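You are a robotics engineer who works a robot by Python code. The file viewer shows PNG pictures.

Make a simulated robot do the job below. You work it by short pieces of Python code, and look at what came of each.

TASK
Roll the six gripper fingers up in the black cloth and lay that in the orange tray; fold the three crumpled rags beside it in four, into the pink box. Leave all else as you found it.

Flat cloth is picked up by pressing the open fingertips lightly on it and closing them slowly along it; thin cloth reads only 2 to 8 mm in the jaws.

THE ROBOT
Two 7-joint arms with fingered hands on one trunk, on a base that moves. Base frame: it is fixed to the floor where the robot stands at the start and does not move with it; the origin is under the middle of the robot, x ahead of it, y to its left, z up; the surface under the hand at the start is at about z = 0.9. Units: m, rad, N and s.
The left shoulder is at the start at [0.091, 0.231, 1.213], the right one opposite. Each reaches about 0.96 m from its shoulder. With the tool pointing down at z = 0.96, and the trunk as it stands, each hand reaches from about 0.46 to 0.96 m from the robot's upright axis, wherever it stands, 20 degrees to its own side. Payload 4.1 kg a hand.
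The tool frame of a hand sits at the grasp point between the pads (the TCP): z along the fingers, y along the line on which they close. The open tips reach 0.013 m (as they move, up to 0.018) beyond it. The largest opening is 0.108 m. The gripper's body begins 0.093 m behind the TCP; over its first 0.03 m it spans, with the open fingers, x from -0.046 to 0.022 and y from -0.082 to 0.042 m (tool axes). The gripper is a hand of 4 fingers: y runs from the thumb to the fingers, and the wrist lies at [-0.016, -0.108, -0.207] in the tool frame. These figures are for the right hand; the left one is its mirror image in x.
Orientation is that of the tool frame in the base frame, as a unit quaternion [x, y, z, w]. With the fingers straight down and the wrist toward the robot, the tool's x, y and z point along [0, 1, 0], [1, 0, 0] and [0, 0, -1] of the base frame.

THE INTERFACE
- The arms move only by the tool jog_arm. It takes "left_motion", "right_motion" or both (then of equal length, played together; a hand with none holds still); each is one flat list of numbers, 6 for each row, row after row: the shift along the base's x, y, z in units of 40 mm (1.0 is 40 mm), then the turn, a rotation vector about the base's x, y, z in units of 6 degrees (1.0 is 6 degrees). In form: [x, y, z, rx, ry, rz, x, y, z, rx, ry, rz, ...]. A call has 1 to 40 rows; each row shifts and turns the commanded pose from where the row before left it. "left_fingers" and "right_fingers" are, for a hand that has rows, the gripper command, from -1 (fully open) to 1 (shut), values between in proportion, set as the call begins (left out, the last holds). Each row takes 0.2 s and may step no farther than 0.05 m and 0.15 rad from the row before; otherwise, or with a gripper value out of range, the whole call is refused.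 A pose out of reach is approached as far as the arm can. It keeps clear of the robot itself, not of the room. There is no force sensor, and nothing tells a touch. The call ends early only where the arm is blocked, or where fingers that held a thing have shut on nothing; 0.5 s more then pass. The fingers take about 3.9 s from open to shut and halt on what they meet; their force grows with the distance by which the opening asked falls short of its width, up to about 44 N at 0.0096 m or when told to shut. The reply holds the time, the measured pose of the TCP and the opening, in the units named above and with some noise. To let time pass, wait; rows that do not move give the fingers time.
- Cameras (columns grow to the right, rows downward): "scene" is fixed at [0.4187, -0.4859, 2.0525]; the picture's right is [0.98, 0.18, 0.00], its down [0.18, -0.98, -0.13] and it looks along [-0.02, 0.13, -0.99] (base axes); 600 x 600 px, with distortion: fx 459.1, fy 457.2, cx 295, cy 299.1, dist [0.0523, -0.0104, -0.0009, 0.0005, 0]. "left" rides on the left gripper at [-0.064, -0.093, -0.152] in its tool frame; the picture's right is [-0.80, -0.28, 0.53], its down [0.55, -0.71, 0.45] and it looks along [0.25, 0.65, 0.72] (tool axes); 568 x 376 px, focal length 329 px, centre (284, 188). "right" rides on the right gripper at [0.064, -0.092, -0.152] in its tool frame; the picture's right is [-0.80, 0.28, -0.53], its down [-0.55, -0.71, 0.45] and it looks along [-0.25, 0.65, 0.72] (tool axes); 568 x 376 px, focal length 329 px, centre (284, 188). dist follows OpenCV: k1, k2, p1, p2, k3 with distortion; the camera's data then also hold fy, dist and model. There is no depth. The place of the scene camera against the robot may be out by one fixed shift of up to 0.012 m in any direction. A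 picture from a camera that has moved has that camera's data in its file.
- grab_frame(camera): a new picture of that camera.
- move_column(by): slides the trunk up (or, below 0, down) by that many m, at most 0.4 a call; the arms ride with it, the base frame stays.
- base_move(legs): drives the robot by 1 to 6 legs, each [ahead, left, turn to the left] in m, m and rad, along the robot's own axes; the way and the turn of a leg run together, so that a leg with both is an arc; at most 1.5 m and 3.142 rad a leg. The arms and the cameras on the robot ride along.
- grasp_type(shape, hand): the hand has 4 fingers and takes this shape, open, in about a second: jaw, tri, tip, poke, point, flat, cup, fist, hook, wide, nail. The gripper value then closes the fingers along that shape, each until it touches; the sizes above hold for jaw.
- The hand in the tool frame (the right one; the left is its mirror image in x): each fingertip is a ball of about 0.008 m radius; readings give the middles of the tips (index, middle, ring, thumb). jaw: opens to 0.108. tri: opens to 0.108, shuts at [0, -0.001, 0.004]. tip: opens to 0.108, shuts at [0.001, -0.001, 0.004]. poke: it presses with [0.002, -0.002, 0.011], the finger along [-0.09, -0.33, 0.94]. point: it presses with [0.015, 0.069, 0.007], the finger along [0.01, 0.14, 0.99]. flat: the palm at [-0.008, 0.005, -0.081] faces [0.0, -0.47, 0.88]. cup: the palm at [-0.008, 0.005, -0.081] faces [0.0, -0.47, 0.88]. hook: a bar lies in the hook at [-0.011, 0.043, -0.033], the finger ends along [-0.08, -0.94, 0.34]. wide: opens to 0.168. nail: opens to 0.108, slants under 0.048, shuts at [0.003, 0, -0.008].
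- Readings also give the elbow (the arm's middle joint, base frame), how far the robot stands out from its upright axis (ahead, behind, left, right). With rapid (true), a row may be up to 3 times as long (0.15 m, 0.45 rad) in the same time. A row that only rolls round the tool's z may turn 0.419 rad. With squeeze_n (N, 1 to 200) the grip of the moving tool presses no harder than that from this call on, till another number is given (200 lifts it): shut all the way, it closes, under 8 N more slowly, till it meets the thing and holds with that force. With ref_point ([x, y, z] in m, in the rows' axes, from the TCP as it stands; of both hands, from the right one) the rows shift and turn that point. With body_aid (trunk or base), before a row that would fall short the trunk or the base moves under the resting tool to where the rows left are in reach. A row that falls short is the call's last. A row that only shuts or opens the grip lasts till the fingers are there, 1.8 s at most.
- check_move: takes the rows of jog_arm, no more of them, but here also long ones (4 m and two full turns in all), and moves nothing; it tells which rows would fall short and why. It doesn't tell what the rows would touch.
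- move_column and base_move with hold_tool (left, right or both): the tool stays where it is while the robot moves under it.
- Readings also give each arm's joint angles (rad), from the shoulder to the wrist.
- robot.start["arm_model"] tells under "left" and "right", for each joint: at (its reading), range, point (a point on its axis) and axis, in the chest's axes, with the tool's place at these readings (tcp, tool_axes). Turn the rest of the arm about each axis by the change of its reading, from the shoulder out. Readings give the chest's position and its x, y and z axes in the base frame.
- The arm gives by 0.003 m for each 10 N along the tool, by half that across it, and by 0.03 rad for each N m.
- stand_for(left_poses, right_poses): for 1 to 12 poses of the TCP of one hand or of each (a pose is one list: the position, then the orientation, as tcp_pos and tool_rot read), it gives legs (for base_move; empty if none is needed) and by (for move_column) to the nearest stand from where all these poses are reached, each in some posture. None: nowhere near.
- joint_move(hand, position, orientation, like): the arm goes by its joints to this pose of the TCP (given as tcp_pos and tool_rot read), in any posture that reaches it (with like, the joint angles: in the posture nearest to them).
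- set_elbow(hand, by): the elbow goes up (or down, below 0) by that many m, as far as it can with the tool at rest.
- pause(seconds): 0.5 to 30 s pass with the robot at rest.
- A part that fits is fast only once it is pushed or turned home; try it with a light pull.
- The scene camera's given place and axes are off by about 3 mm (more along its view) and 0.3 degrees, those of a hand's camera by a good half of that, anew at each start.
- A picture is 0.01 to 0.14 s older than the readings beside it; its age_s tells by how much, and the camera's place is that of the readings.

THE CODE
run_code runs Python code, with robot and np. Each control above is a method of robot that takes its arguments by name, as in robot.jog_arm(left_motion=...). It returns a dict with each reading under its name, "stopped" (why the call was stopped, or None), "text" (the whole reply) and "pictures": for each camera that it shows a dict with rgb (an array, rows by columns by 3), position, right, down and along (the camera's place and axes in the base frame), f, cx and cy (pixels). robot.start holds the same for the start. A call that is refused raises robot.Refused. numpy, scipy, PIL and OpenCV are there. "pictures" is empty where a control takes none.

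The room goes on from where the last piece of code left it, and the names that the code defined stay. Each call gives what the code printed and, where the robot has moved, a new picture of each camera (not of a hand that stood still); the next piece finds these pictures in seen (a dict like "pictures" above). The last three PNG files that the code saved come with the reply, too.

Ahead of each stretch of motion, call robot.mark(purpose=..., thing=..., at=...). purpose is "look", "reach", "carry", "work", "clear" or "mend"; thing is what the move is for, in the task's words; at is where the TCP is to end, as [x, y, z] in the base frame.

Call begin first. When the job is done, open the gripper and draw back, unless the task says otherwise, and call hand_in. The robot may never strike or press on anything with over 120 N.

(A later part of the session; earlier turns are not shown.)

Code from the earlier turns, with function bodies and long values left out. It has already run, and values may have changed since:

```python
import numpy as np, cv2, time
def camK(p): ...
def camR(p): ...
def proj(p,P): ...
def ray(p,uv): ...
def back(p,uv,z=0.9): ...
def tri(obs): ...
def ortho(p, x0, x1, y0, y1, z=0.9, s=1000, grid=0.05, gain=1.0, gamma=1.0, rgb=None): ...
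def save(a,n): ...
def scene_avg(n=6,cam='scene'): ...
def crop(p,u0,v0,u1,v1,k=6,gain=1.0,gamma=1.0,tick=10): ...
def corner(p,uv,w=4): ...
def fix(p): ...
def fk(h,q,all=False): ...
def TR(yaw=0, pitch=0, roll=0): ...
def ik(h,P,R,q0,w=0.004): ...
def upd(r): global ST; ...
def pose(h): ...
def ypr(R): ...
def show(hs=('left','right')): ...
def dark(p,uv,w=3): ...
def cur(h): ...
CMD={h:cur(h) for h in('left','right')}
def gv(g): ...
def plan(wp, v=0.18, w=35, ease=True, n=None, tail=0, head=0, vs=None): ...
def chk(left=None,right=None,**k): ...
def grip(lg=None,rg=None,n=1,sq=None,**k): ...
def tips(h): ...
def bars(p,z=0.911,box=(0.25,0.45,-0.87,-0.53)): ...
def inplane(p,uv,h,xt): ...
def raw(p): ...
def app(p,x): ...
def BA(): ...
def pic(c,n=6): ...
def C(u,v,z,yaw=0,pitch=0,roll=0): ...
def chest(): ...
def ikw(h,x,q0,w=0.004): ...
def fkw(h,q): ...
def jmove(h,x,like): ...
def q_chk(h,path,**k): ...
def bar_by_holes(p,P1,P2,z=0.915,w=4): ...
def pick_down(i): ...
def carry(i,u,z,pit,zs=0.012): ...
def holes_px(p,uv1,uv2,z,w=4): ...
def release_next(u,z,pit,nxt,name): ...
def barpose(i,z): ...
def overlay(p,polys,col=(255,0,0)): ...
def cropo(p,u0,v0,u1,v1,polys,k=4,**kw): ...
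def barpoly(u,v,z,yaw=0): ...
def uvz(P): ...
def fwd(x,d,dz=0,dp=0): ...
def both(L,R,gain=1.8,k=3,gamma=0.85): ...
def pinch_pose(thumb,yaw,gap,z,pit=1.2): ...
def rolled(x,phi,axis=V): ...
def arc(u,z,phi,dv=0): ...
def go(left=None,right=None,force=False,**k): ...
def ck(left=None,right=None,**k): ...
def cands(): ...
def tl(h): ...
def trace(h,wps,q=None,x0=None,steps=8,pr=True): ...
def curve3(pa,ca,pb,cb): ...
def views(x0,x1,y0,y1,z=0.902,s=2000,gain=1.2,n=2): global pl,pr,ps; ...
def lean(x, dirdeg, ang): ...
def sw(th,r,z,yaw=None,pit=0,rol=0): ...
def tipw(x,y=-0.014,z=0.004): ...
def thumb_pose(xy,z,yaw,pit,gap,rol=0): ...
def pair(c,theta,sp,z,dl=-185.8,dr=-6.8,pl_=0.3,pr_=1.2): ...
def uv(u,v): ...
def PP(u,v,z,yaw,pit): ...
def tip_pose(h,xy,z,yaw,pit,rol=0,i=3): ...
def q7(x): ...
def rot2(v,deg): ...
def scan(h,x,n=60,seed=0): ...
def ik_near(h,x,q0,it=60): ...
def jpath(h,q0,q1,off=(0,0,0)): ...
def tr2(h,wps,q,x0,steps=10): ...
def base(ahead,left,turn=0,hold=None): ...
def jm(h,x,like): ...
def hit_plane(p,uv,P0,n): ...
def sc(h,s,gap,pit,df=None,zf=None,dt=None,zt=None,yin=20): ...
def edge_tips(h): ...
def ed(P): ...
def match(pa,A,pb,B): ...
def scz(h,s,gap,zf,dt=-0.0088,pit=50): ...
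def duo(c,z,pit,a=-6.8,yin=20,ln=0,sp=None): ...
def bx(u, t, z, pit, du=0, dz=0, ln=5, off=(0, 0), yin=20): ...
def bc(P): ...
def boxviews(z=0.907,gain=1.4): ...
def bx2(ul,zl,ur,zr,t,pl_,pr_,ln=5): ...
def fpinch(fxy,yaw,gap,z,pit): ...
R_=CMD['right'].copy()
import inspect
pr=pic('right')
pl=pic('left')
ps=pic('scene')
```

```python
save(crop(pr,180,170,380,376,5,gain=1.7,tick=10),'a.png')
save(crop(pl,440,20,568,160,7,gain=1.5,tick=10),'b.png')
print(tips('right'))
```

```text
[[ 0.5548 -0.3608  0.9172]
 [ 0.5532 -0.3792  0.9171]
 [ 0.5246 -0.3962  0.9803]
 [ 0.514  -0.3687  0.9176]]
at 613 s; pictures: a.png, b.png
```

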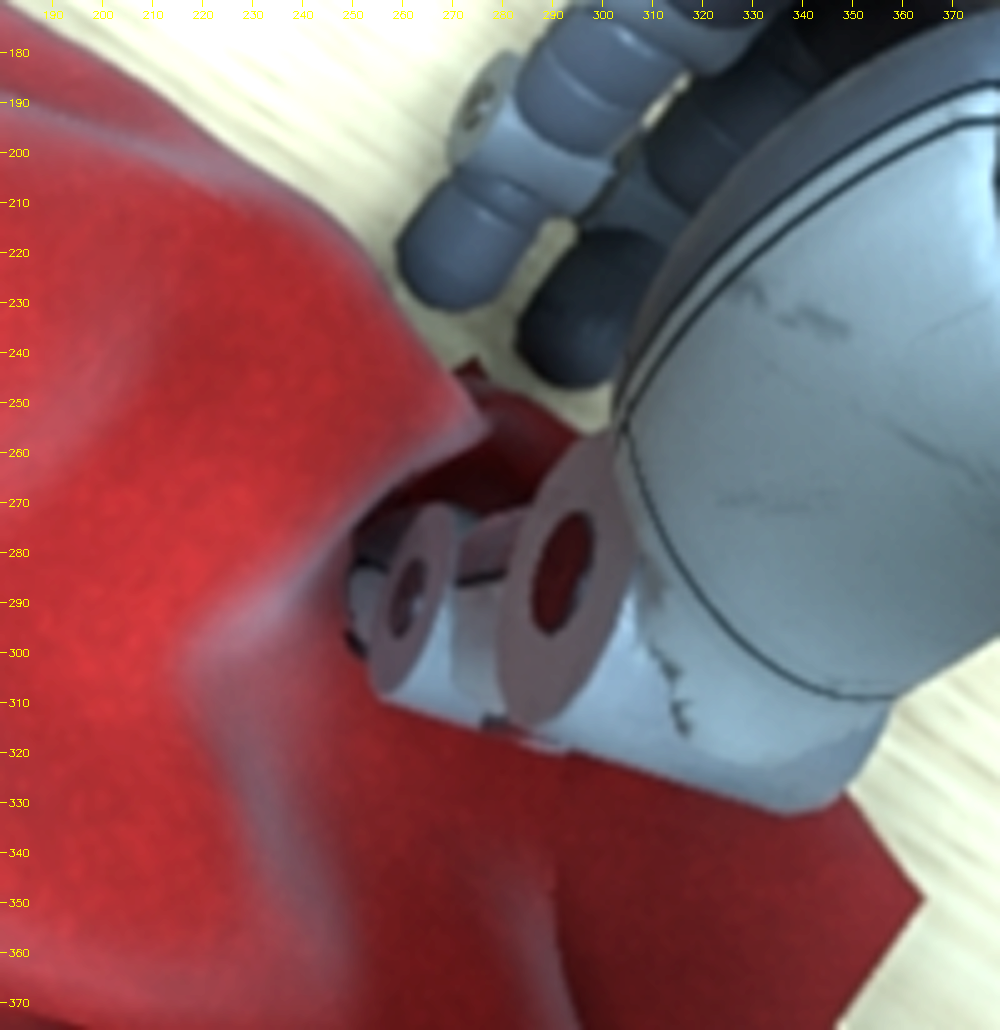

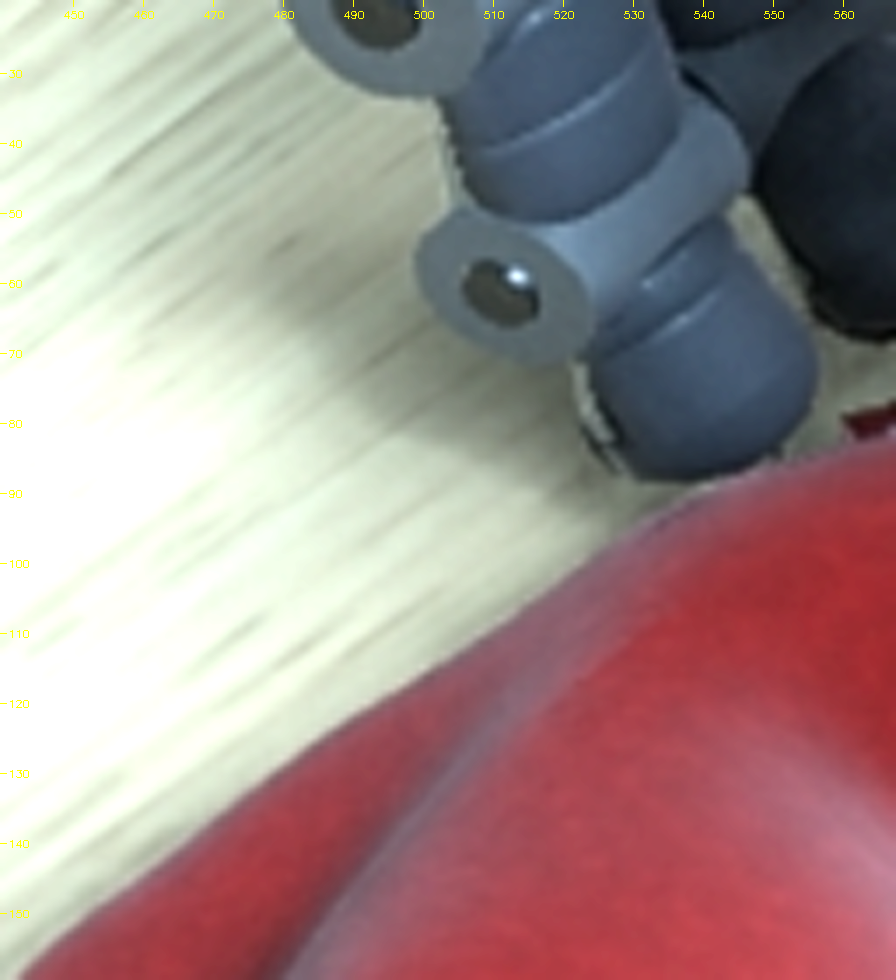

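```python
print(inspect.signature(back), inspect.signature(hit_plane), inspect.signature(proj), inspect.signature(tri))
for uv in [(277,255),(250,220),(230,205),(180,187),(218,302),(250,275),(274,242),(285,250),(245,365)]:
    print(uv,[np.round(back(pr,uv[0],uv[1],z),3).tolist() for z in (0.905,0.92,0.935)])
```

```text
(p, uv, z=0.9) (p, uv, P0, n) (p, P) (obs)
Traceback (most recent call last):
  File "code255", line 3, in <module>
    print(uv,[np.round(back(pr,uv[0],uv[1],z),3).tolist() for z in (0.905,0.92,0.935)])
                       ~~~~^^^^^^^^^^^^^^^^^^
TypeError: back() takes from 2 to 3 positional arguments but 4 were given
at 613 s; pictures: none, as the robot has not moved
```

```python
for uv in [(277,255),(250,220),(230,205),(180,187),(218,302),(250,275),(274,242),(285,250),(245,365)]:
    print(uv,[np.round(back(pr,uv,z),3).tolist() for z in (0.905,0.92,0.935)])
print()
for uv in [(568,82),(535,92),(520,110),(480,150),(560,78),(420,205)]:
    print(uv,[np.round(back(pl,uv,z),3).tolist() for z in (0.905,0.92,0.935)])
print(pr['position'],pl['position'])
```

```text
(277, 255) [[[0.542, -0.376, 0.905]], [[0.533, -0.37, 0.92]], [[0.524, -0.363, 0.935]]]
(250, 220) [[[0.555, -0.352, 0.905]], [[0.545, -0.347, 0.92]], [[0.535, -0.343, 0.935]]]
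(230, 205) [[[0.557, -0.336, 0.905]], [[0.547, -0.333, 0.92]], [[0.537, -0.33, 0.935]]]
(180, 187) [[[0.551, -0.305, 0.905]], [[0.541, -0.304, 0.92]], [[0.531, -0.304, 0.935]]]
(218, 302) [[[0.5, -0.351, 0.905]], [[0.495, -0.347, 0.92]], [[0.49, -0.343, 0.935]]]
(250, 275) [[[0.522, -0.363, 0.905]], [[0.515, -0.358, 0.92]], [[0.508, -0.352, 0.935]]]
(274, 242) [[[0.55, -0.372, 0.905]], [[0.54, -0.365, 0.92]], [[0.53, -0.359, 0.935]]]
(285, 250) [[[0.548, -0.381, 0.905]], [[0.539, -0.374, 0.92]], [[0.529, -0.367, 0.935]]]
(245, 365) [[[0.478, -0.376, 0.905]], [[0.475, -0.37, 0.92]], [[0.472, -0.363, 0.935]]]

(568, 82) [[[0.547, -0.371, 0.905]], [[0.539, -0.36, 0.92]], [[0.532, -0.35, 0.935]]]
(535, 92) [[[0.556, -0.358, 0.905]], [[0.547, -0.348, 0.92]], [[0.539, -0.339, 0.935]]]
(520, 110) [[[0.553, -0.344, 0.905]], [[0.544, -0.336, 0.92]], [[0.536, -0.327, 0.935]]]
(480, 150) [[[0.549, -0.311, 0.905]], [[0.541, -0.306, 0.92]], [[0.533, -0.3, 0.935]]]
(560, 78) [[[0.553, -0.371, 0.905]], [[0.544, -0.361, 0.92]], [[0.536, -0.35, 0.935]]]
(420, 205) [[[0.545, -0.264, 0.905]], [[0.538, -0.262, 0.92]], [[0.53, -0.259, 0.935]]]
[ 0.4417 -0.3015  1.0741] [ 0.4458 -0.2361  1.0971]
at 613 s; pictures: none, as the robot has not moved
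```

```python
robot.mark(purpose="mend",thing="retake the red rag's second corner",at=[0.534,-0.349,0.922])
go(right=[[0.534,-0.368,0.945,-3,0,0],[0.534,-0.349,0.945,-3,0,0],[0.534,-0.348,0.922,-3,0,0]],rg=0.032,v=0.08)
show();print(tips('right'))
pr=pic('right');pl=pic('left')
save(crop(pr,130,130,380,376,4,gain=1.6,tick=10),'a.png')
save(crop(pl,400,0,568,200,5,gain=1.4,tick=10),'b.png')
```

```text
right [0.5334, -0.348, 0.9224, -2.7563, 0.3952, 0.4147] err [-0.6  0.   0.4  0.2  0.4  0.4] gap 0.0311 t 614.6
left [0.5504, -0.1881, 0.9468] [-9.3  0.9 -0.2] gap 0.0 q [1.398, 0.782, -1.456, 1.695, 0.885, -1.051, 1.258] elb [0.232, 0.118, 1.193]
right [0.5334, -0.348, 0.9224] [-2.8  0.4  0.4] gap 0.0311 q [1.222, 0.682, -1.258, 1.723, 0.712, -1.361, 1.428] elb [0.243, -0.655, 1.123]
t 614.6 stopped None base [-0.2023, -0.278, 0.016] chest [-0.1952, -0.2827, 1.1857]
[[ 0.5579 -0.3403  0.9183]
 [ 0.5569 -0.3582  0.9184]
 [ 0.5238 -0.375   0.9815]
 [ 0.5094 -0.3487  0.9185]]
at 615 s; pictures: scene, right, a.png, b.png
```

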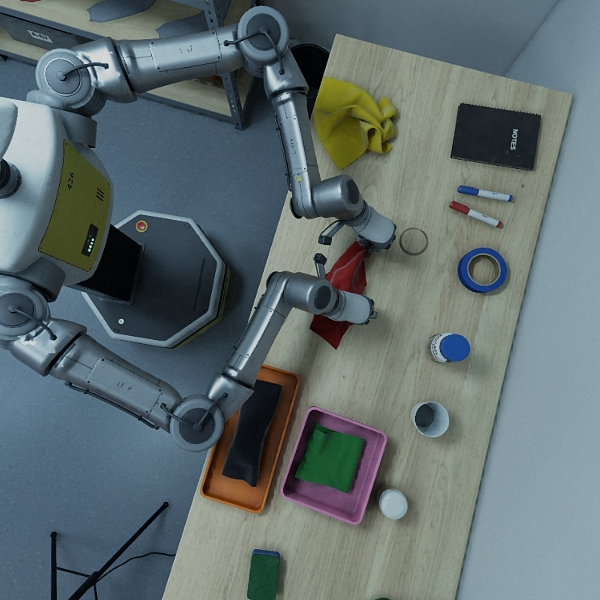

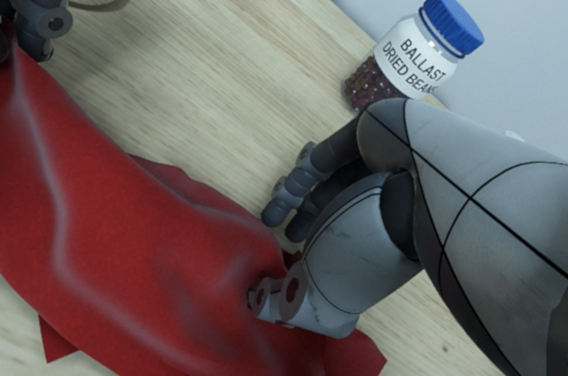

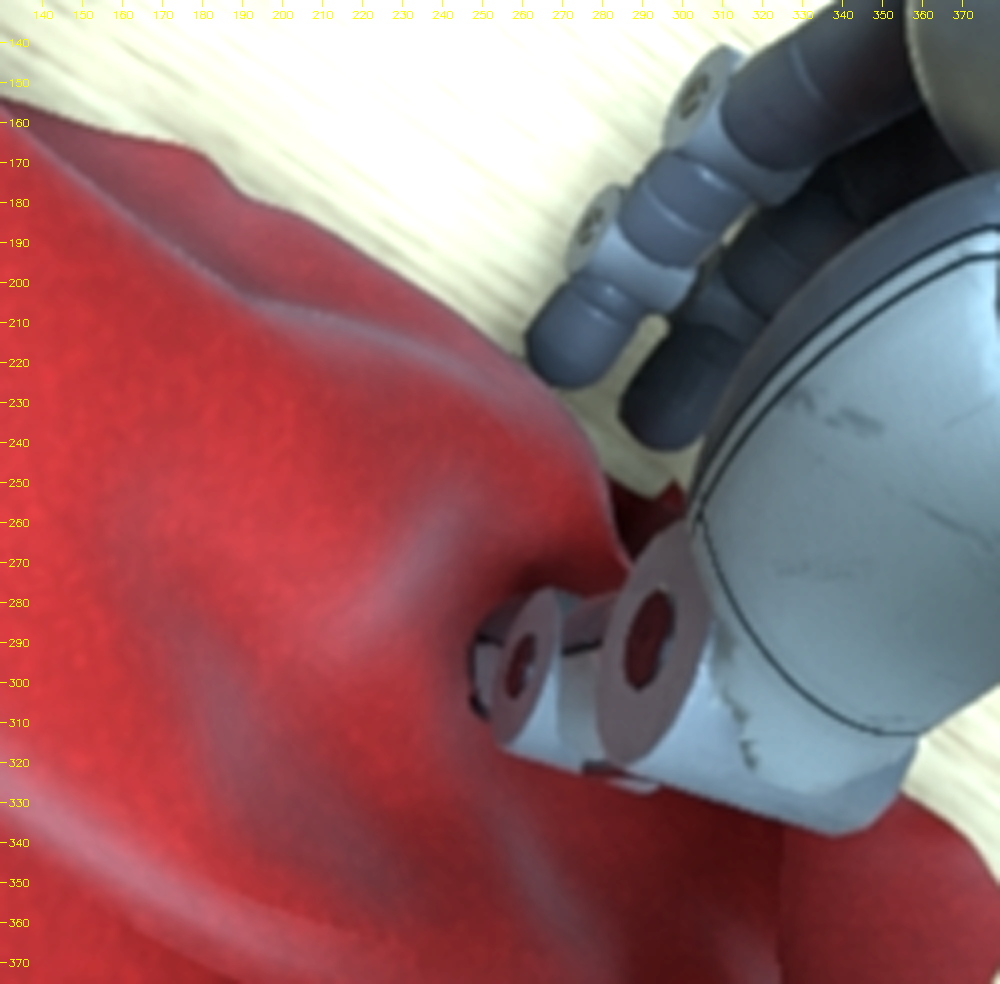

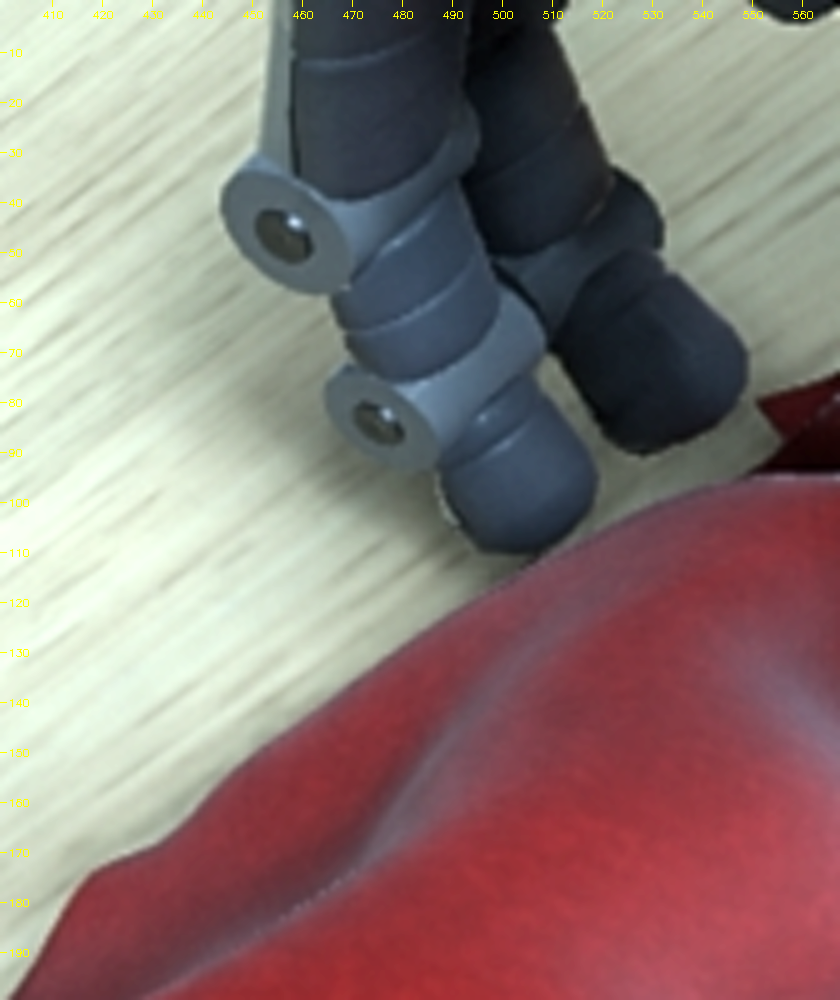

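```python
go(right=[0.534,-0.348,0.922,-3,0,0],rg=0,sq=15,n=6,ease=False,tail=2)
print(tl('right'))
go(right=[0.534,-0.352,0.955,-3,0,0],v=0.06)
print(tl('right'))
views(0.38,0.66,-0.52,-0.12)
```

```text
Traceback (most recent call last):
  File "code258", line 1, in <module>
    go(right=[0.534,-0.348,0.922,-3,0,0],rg=0,sq=15,n=6,ease=False,tail=2)
    ~~^^^^^^^^^^^^^^^^^^^^^^^^^^^^^^^^^^^^^^^^^^^^^^^^^^^^^^^^^^^^^^^^^^^^
  File "code75", line 6, in go
    rows,end=plan(wp,**pk)
             ~~~~^^^^^^^^^
  File "code10", line 9, in plan
    hs=list(wp); W={h:np.array([CMD[h]]+[np.array(x,float) for x in wp[h]]) for h in hs}
                      ~~~~~~~~^^^^^^^^^^^^^^^^^^^^^^^^^^^^^^^^^^^^^^^^^^^^^
ValueError: setting an array element with a sequence. The requested array has an inhomogeneous shape after 1 dimensions. The detected shape was (7,) + inhomogeneous part.
at 615 s; pictures: none, as the robot has not moved
```

```python
go(right=[[0.534,-0.348,0.922,-3,0,0]],rg=0,sq=15,n=6,ease=False,tail=2)
print(tl('right'))
go(right=[[0.534,-0.352,0.955,-3,0,0]],v=0.06)
print(tl('right'))
views(0.38,0.66,-0.52,-0.12)
```

```text
right [0.5335, -0.3481, 0.9227, -2.7563, 0.3952, 0.4147] err [-0.5 -0.1  0.7  0.2  0.4  0.4] gap 0.0 t 618.5
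[[0.009, 0.0043, 0.0053], [-0.0122, -0.0006, 0.004], [-0.0268, -0.0038, -0.0706], [0.001, -0.0085, 0.0043]]
  right [0.5338, -0.3518, 0.9551, -2.7563, 0.3952, 0.4147] err [-0.2  0.2  0.1  0.2  0.4  0.4] gap 0.0 t 619.8
[[0.0092, 0.0056, 0.0054], [-0.0122, -0.0006, 0.004], [-0.0268, -0.0038, -0.0706], [0.001, -0.0085, 0.0043]]
at 620 s; pictures: scene, right, a.png, b.png, c.png
```

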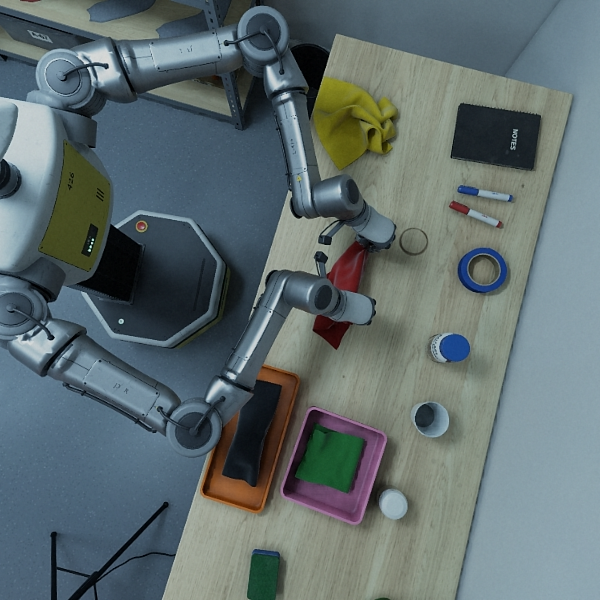

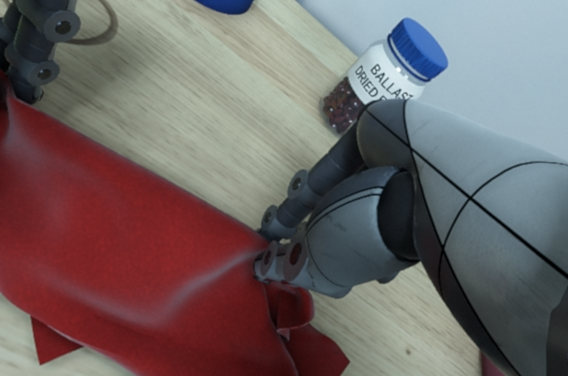

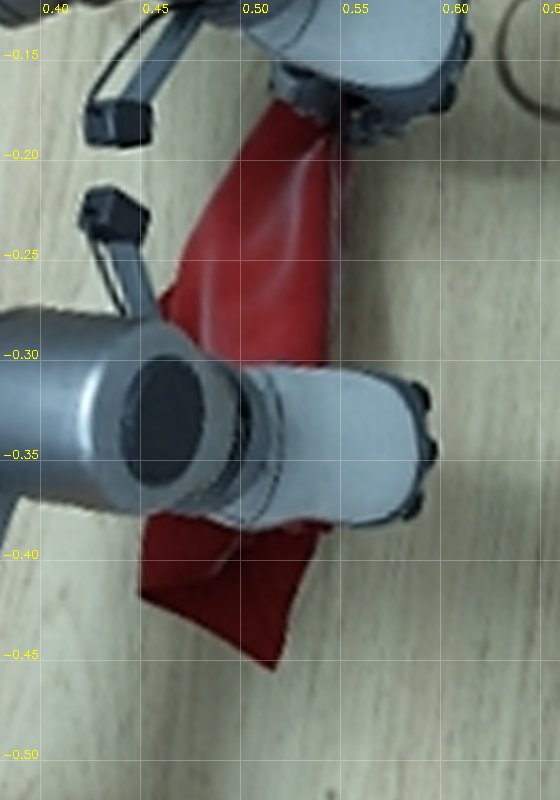

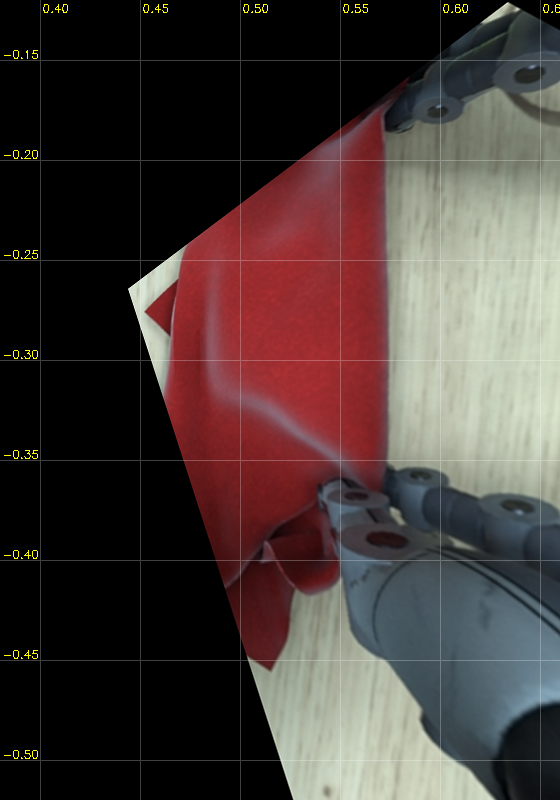

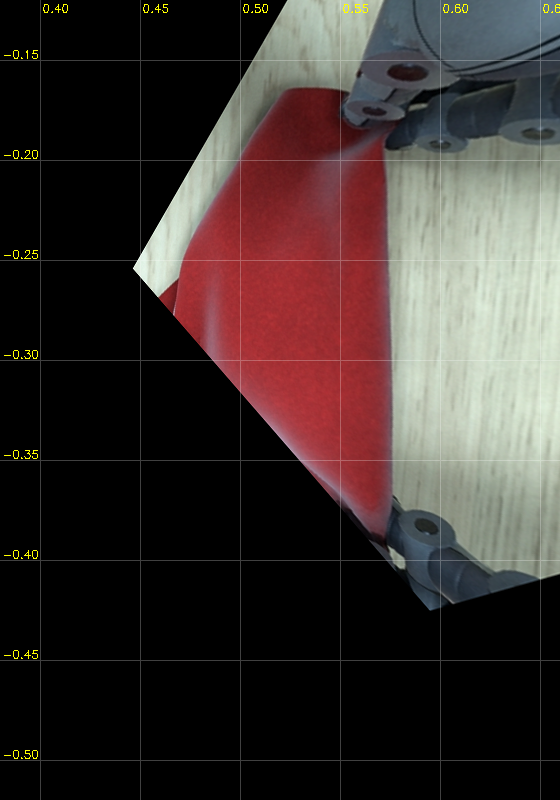

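```python
def pp(c,th,z,sp=0.163,yin=3.0,pit=(1,0),dz=0):
    # both hands side by side; th = direction of the fingers; c = middle
    n=np.array([np.cos(np.radians(th)),np.sin(np.radians(th))]); t=np.array([-n[1],n[0]]); c=np.array(c,float)
    L=c+t*sp/2; R=c-t*sp/2
    return [L[0],L[1],z+dz/2,th-yin,pit[0],0],[R[0],R[1],z-dz/2,th+yin,pit[1],0]
W=[pp((0.53,-0.275),-4,1.02),pp((0.52,-0.285),8,1.11),pp((0.52,-0.29),28,1.19)]
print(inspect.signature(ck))
Lw=[w[0] for w in W];Rw=[w[1] for w in W]
print(np.round(Lw,3),np.round(Rw,3))
print(ck(left=Lw,right=Rw))
```

```text
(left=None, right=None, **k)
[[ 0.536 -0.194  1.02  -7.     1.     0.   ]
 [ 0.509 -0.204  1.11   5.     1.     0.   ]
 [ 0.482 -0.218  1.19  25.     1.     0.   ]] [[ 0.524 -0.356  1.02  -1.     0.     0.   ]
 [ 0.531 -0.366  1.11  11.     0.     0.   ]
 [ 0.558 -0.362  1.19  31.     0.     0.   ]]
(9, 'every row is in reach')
at 620 s; pictures: scene
```

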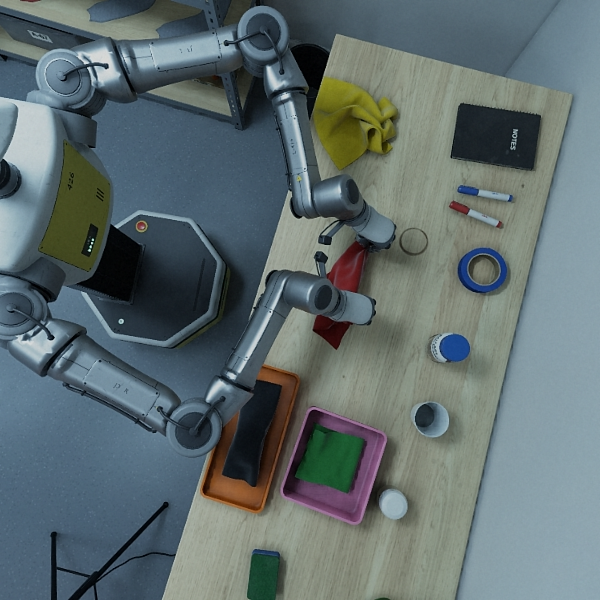

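```python
th=28
n=np.array([np.cos(np.radians(th)),np.sin(np.radians(th))])
B=np.array([0.52,-0.28])
W=[pp((0.53,-0.275),-4,1.02),pp((0.52,-0.28),8,1.11),pp(B,th,1.19),pp(B,th,1.14),pp(B-0.06*n,th,1.07),pp(B-0.13*n,th,1.0),pp(B-0.07*n,th,0.97),pp(B-0.027*n,th,0.92)]
print(ck(left=[w[0] for w in W],right=[w[1] for w in W]))
robot.mark(purpose="work",thing="hang the red rag by one edge",at=[0.482,-0.208,1.19])
go(left=[w[0] for w in W[:3]],right=[w[1] for w in W[:3]],v=0.13)
show()
```

```text
(21, 'every row is in reach')
  left [0.4816, -0.2089, 1.1901, 24.9065, 0.9576, 0.2034] err [-0.1 -0.9  0.1 -0.1 -0.   0.2] gap 0.0 t 623.4
  right [0.5587, -0.3524, 1.191, 31.0771, 0.4423, 0.3814] err [ 0.4 -0.4  1.   0.1  0.4  0.4] gap 0.0 t 623.4
left [0.4816, -0.2089, 1.1901] [24.9  1.   0.2] gap 0.0 q [1.817, 0.77, -1.314, 1.791, 1.276, -1.731, 1.765] elb [0.226, 0.068, 1.346]
right [0.5587, -0.3524, 1.191] [31.1  0.4  0.4] gap 0.0 q [1.574, 0.796, -0.991, 1.515, 1.368, -1.325, 0.546] elb [0.246, -0.654, 1.272]
t 623.4 stopped None base [-0.2023, -0.278, 0.016] chest [-0.1953, -0.2831, 1.1865]
at 623 s; pictures: scene, right, left
```

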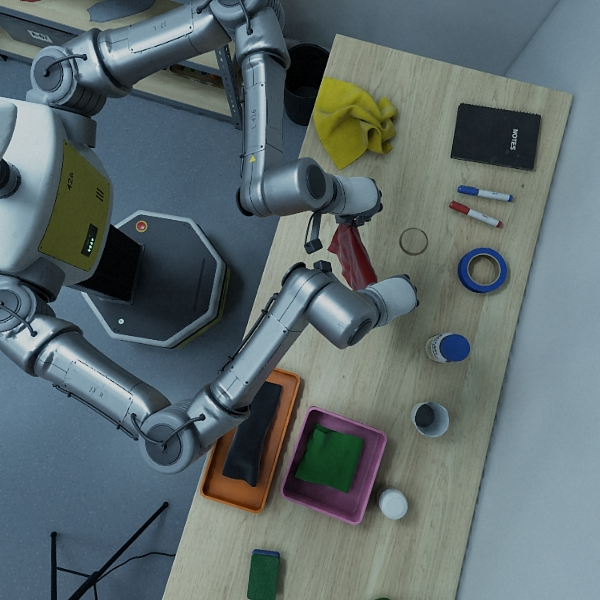

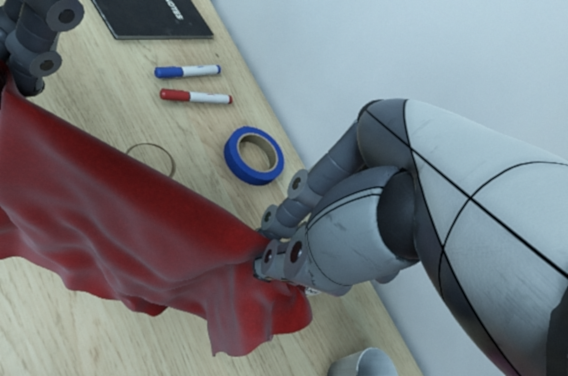

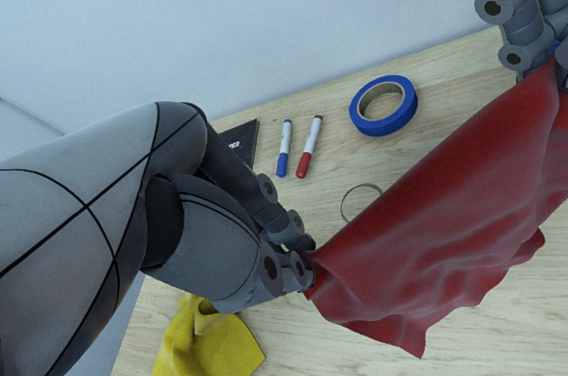

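```python
pr=pic('right');pl=pic('left');ps=pic('scene')
save(crop(pr,0,60,360,376,3,gain=1.6,tick=20),'a.png')
save(crop(pl,260,40,568,376,3,gain=1.6,tick=20),'b.png')
save(crop(ps,290,180,440,340,6,gain=1.5,tick=10),'c.png')
```

```text
at 625 s; pictures: a.png, b.png, c.png
```

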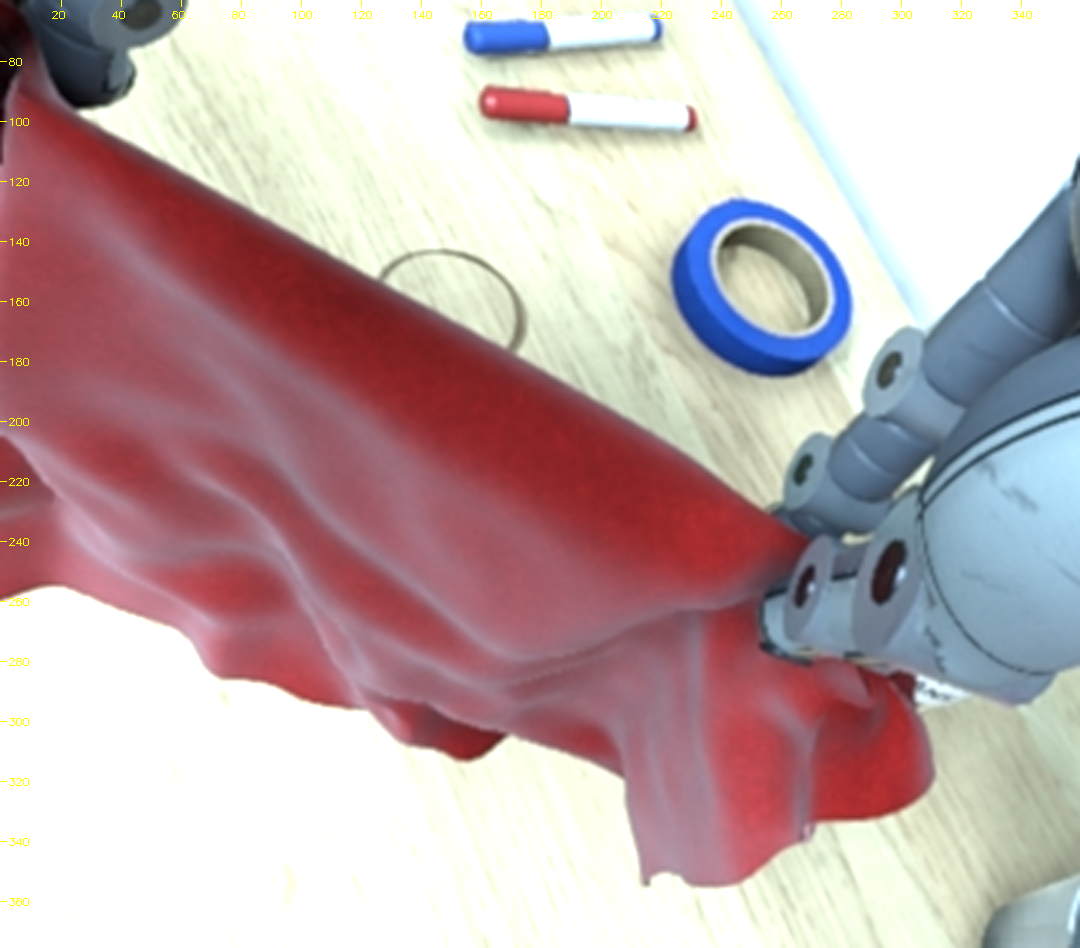

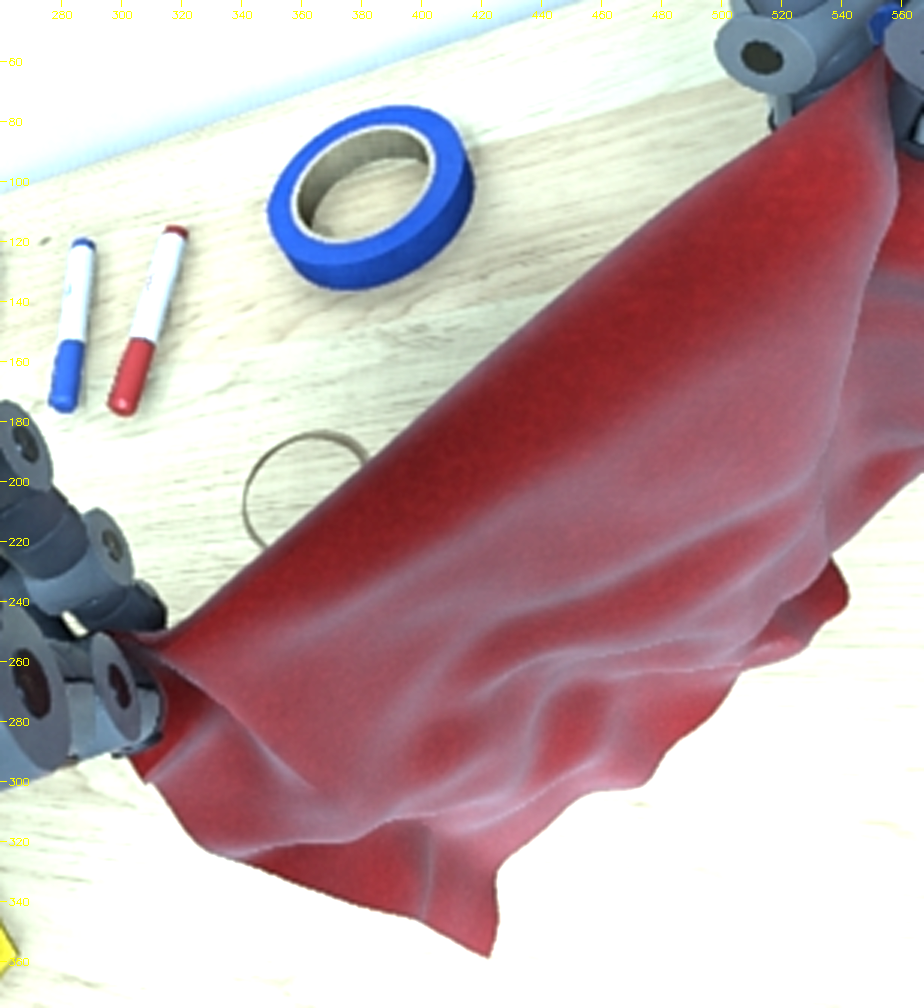

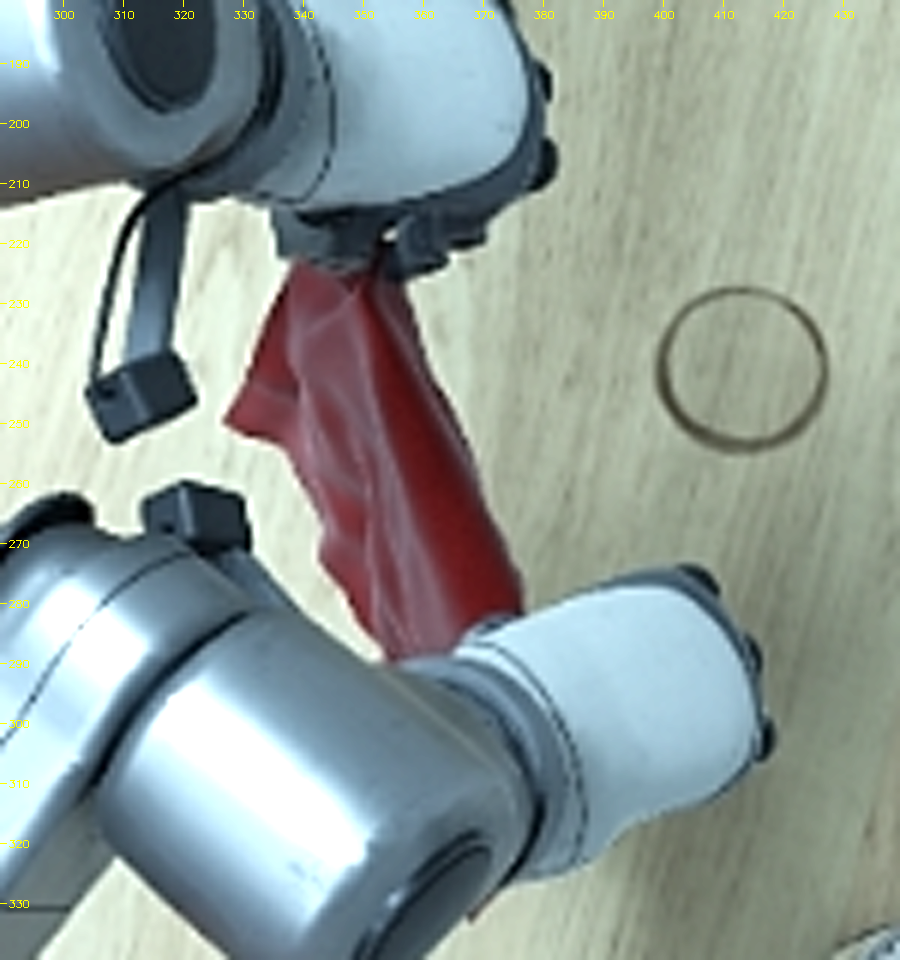

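```python
def rel(P,c=B,th=th):
    n=np.array([np.cos(np.radians(th)),np.sin(np.radians(th))]); t=np.array([-n[1],n[0]])
    P=np.array(P).ravel(); d=P[:2]-c
    return np.round([d@n,d@t,P[2]],3)
for name,obs in [('LB',[(pl,(423,358)),(ps,(327,250))]),('RB?',[(pr,(215,354)),(ps,(368,333))]),('m1',[(pr,(75,286)),(pl,(476,301))]),('m2',[(pr,(155,313)),(pl,(542,240))]),('m3',[(pr,(135,308)),(pl,(525,257))]),('m0',[(pr,(20,255)),(pl,(426,326))])]:
    r=tri(obs);print(name,r, rel(r[0] if isinstance(r,tuple) else r))
```

```text
LB (array([ 0.4474, -0.2312,  0.9958]), [0.5239550742544511, 0.15036895180740373]) [-0.041  0.077  0.996]
RB? (array([ 0.5761, -0.4073,  0.9856]), [0.5975096283003154, 0.22447024856051115]) [-0.01  -0.139  0.986]
m1 (array([ 0.4956, -0.2814,  0.9939]), [0.38166679417372584, 0.4458439232211767]) [-0.022  0.01   0.994]
m2 (array([ 0.5376, -0.3397,  1.0134]), [0.7338155093820681, 0.7790876470795547]) [-0.012 -0.061  1.013]
m3 (array([ 0.5279, -0.3257,  1.003 ]), [0.8311802745816513, 0.8645339442221329]) [-0.015 -0.044  1.003]
m0 (array([ 0.4708, -0.241 ,  1.0119]), [1.2478093593960857, 1.107319118255365]) [-0.025  0.058  1.012]
at 625 s; pictures: none, as the robot has not moved
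```

```python
W=[pp(B+0.04*n,th,1.115),pp(B-0.01*n,th,1.083),pp(B-0.06*n,th,1.045),pp(B-0.115*n,th,0.995)]
print(ck(left=[w[0] for w in W],right=[w[1] for w in W]))
robot.mark(purpose="work",thing="fold the red rag in half",at=[0.38,-0.262,0.995])
go(left=[w[0] for w in W],right=[w[1] for w in W],v=0.09)
views(0.30,0.66,-0.52,-0.12)
```

```text
(9, 'every row is in reach')
  left [0.3804, -0.263, 0.9955, 25.0061, 0.7914, -0.1755] err [ 0.2 -1.   0.5  0.  -0.2 -0.2] gap 0.0 t 629.4
  right [0.4577, -0.4067, 0.9961, 31.0775, 0.2863, 0.4248] err [ 1.  -0.8  1.1  0.1  0.3  0.4] gap 0.0 t 629.4
at 629 s; pictures: scene, right, left, a.png, b.png, c.png
```

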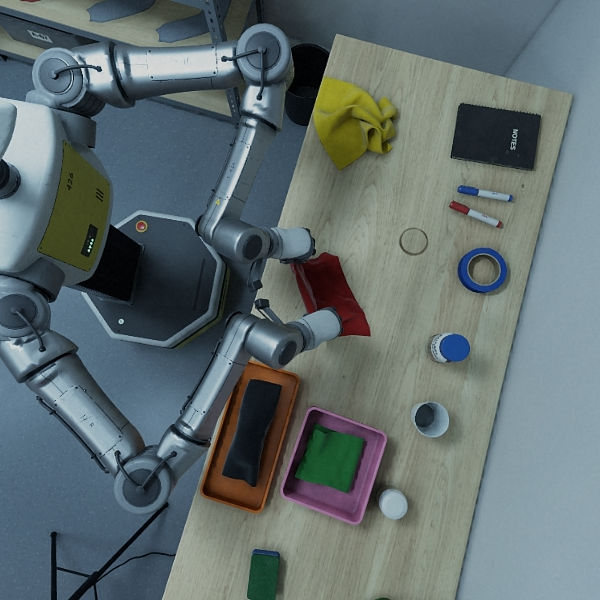

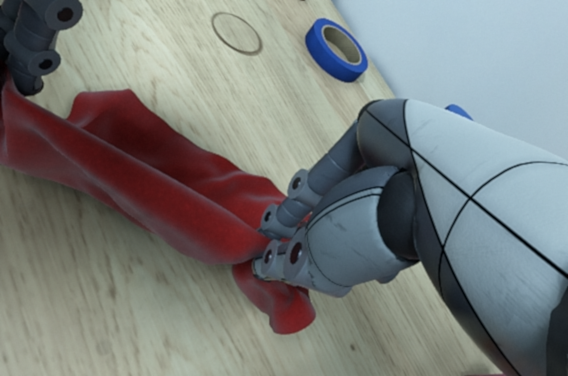

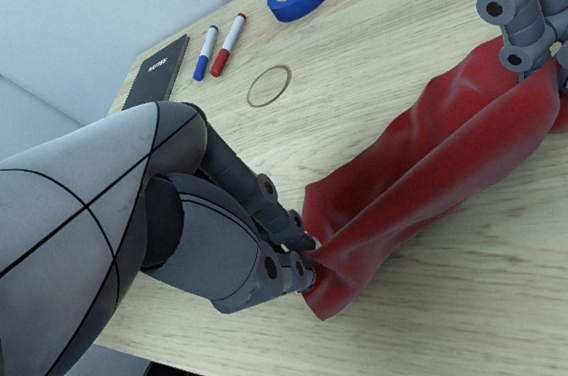

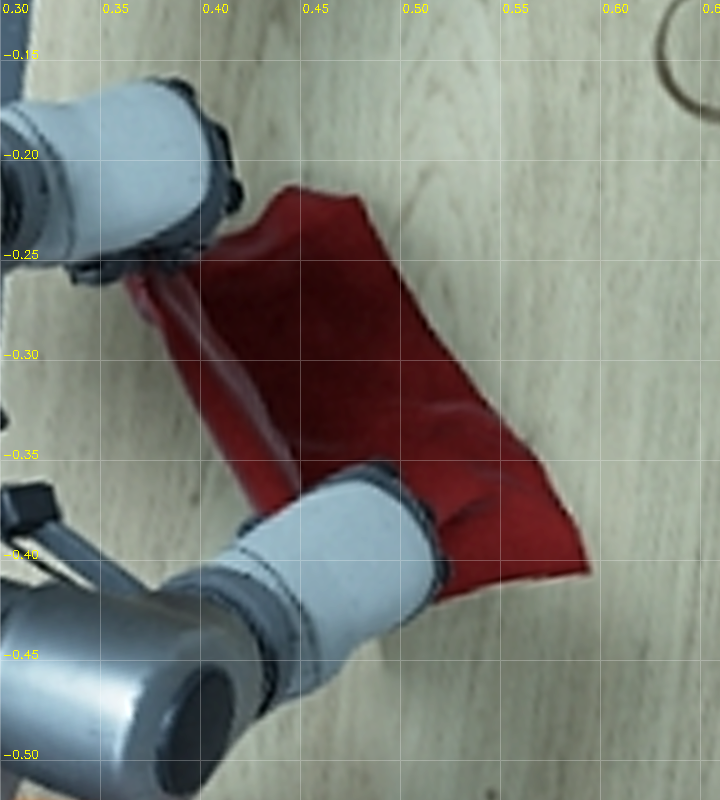

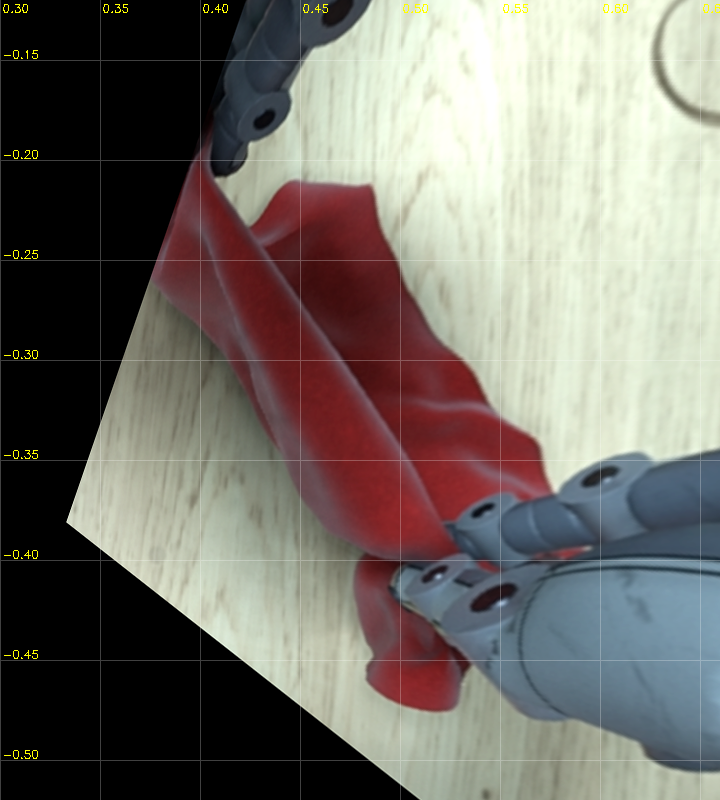

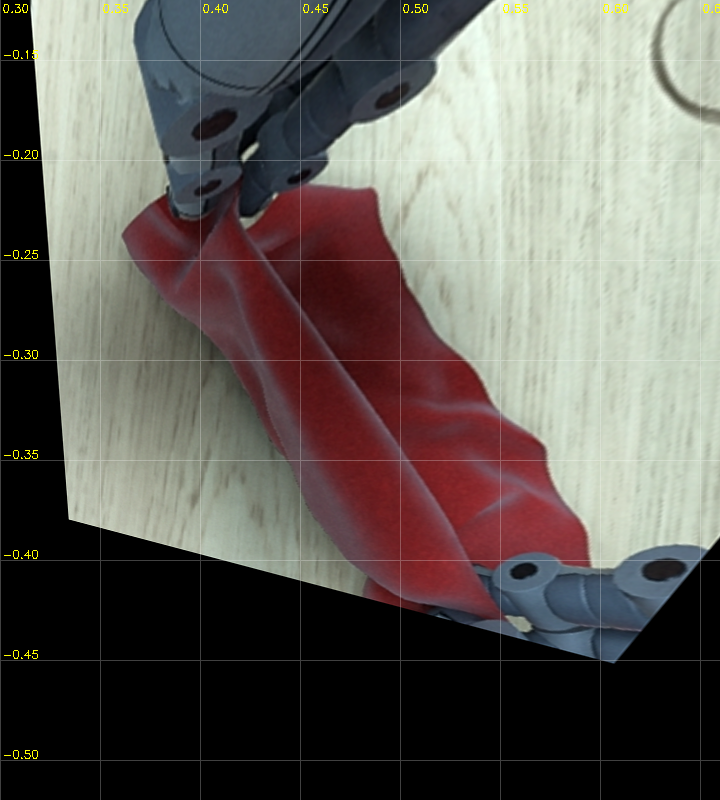

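```python
pr=pic('right');pl=pic('left');ps=pic('scene')
save(crop(pr,0,60,200,200,5,gain=1.8,tick=10),'a.png')
save(crop(pl,270,130,400,330,5,gain=1.8,tick=10),'b.png')
save(crop(ps,285,235,385,345,9,gain=1.6,tick=10),'c.png')
for name,obs in [('c1',[(pl,(305,186)),(pr,(132,90))])]:
    r=tri(obs);print(name,r, rel(r[0]))
```

```text
c1 (array([ 0.4879, -0.2132,  0.9004]), [0.03704001252098922, 0.057818785158733524]) [0.003 0.074 0.9  ]
at 629 s; pictures: a.png, b.png, c.png
```

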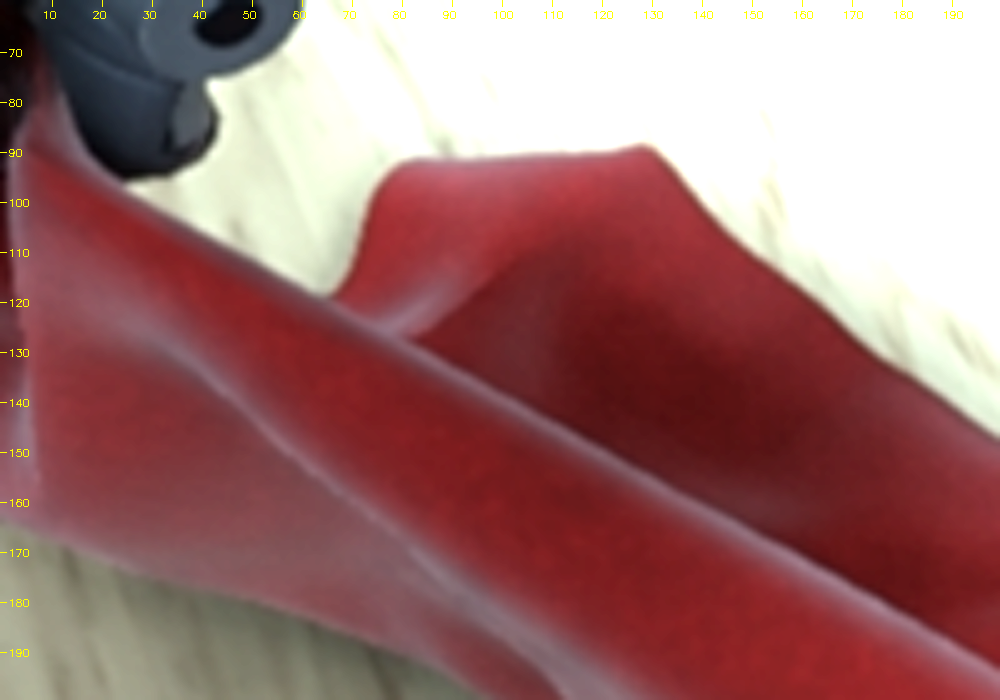

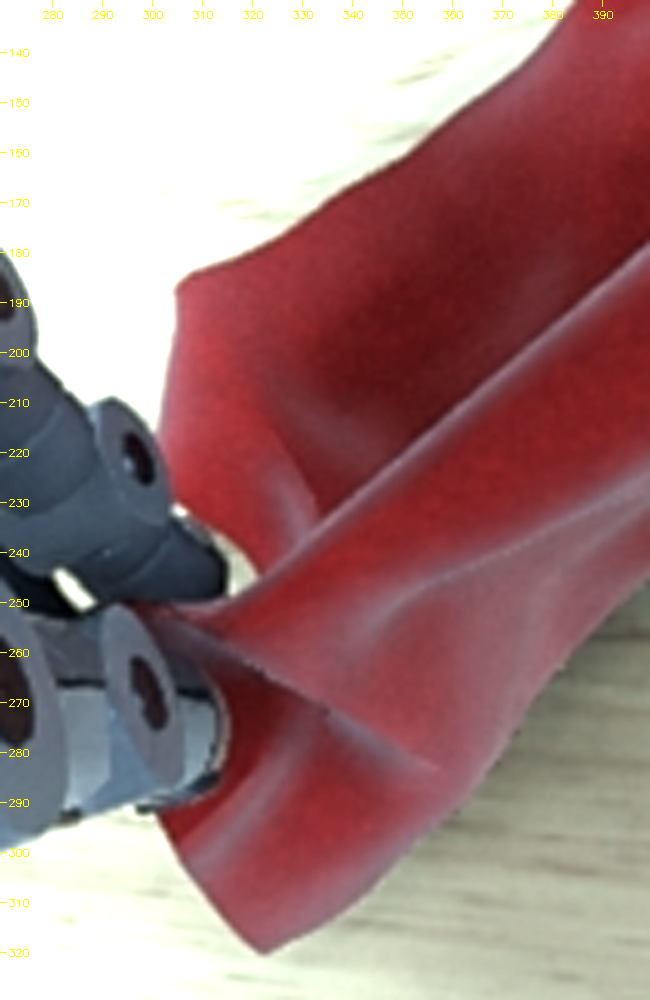

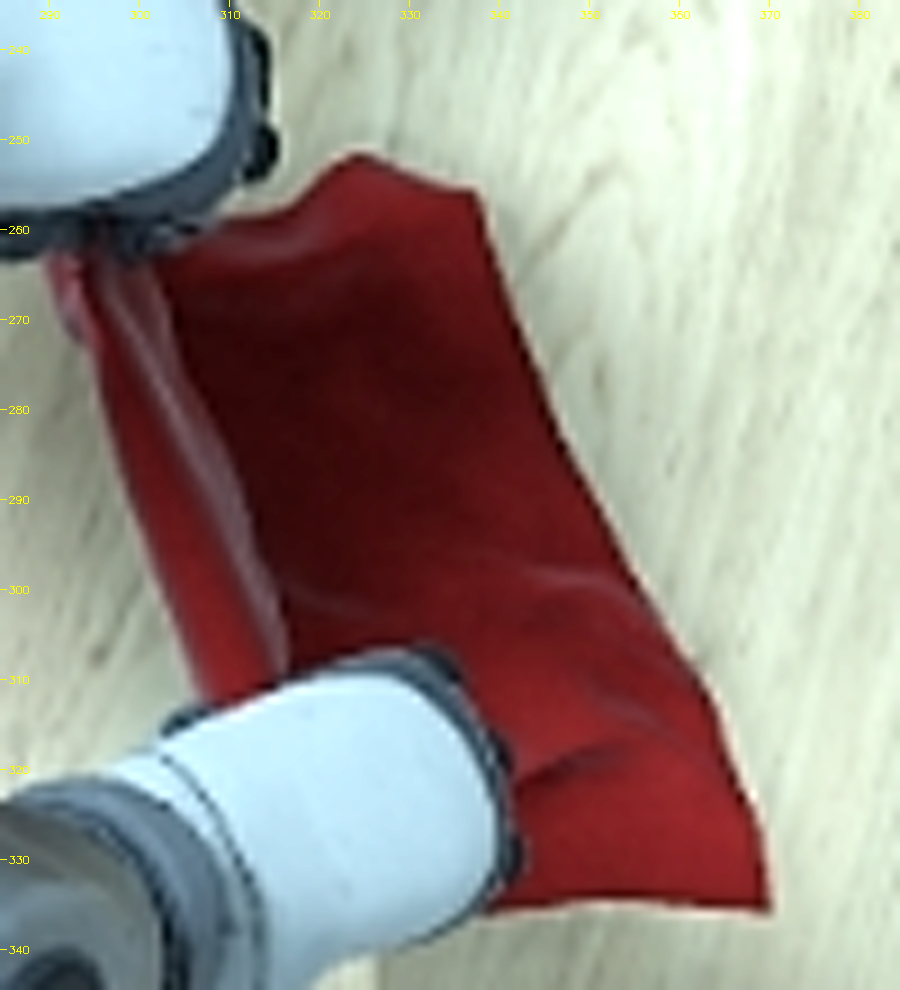

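```python
t_=np.array([-n[1],n[0]])
B2=B-0.005*t_
W=[pp(B-0.002*t_-0.085*n,th,0.972),pp(B2-0.043*n,th,0.945),pp(B2-0.046*n,th,0.932),pp(B2-0.053*n,th,0.919)]
robot.mark(purpose="work",thing="fold the red rag in half",at=np.round(W[-1][0][:3],3).tolist())
go(left=[w[0] for w in W],right=[w[1] for w in W],v=0.06)
views(0.30,0.66,-0.52,-0.12)
```

```text
left [0.4368, -0.2382, 0.9196, 25.0061, 0.7914, -0.1755] err [-0.5 -0.9  0.6  0.  -0.2 -0.2] gap 0.0 t 632.1
  right [0.5143, -0.381, 0.9208, 31.0771, 0.4423, 0.3814] err [0.5 0.3 1.8 0.1 0.4 0.4] gap 0.0 t 632.1
at 632 s; pictures: scene, right, left, a.png, b.png, c.png
```

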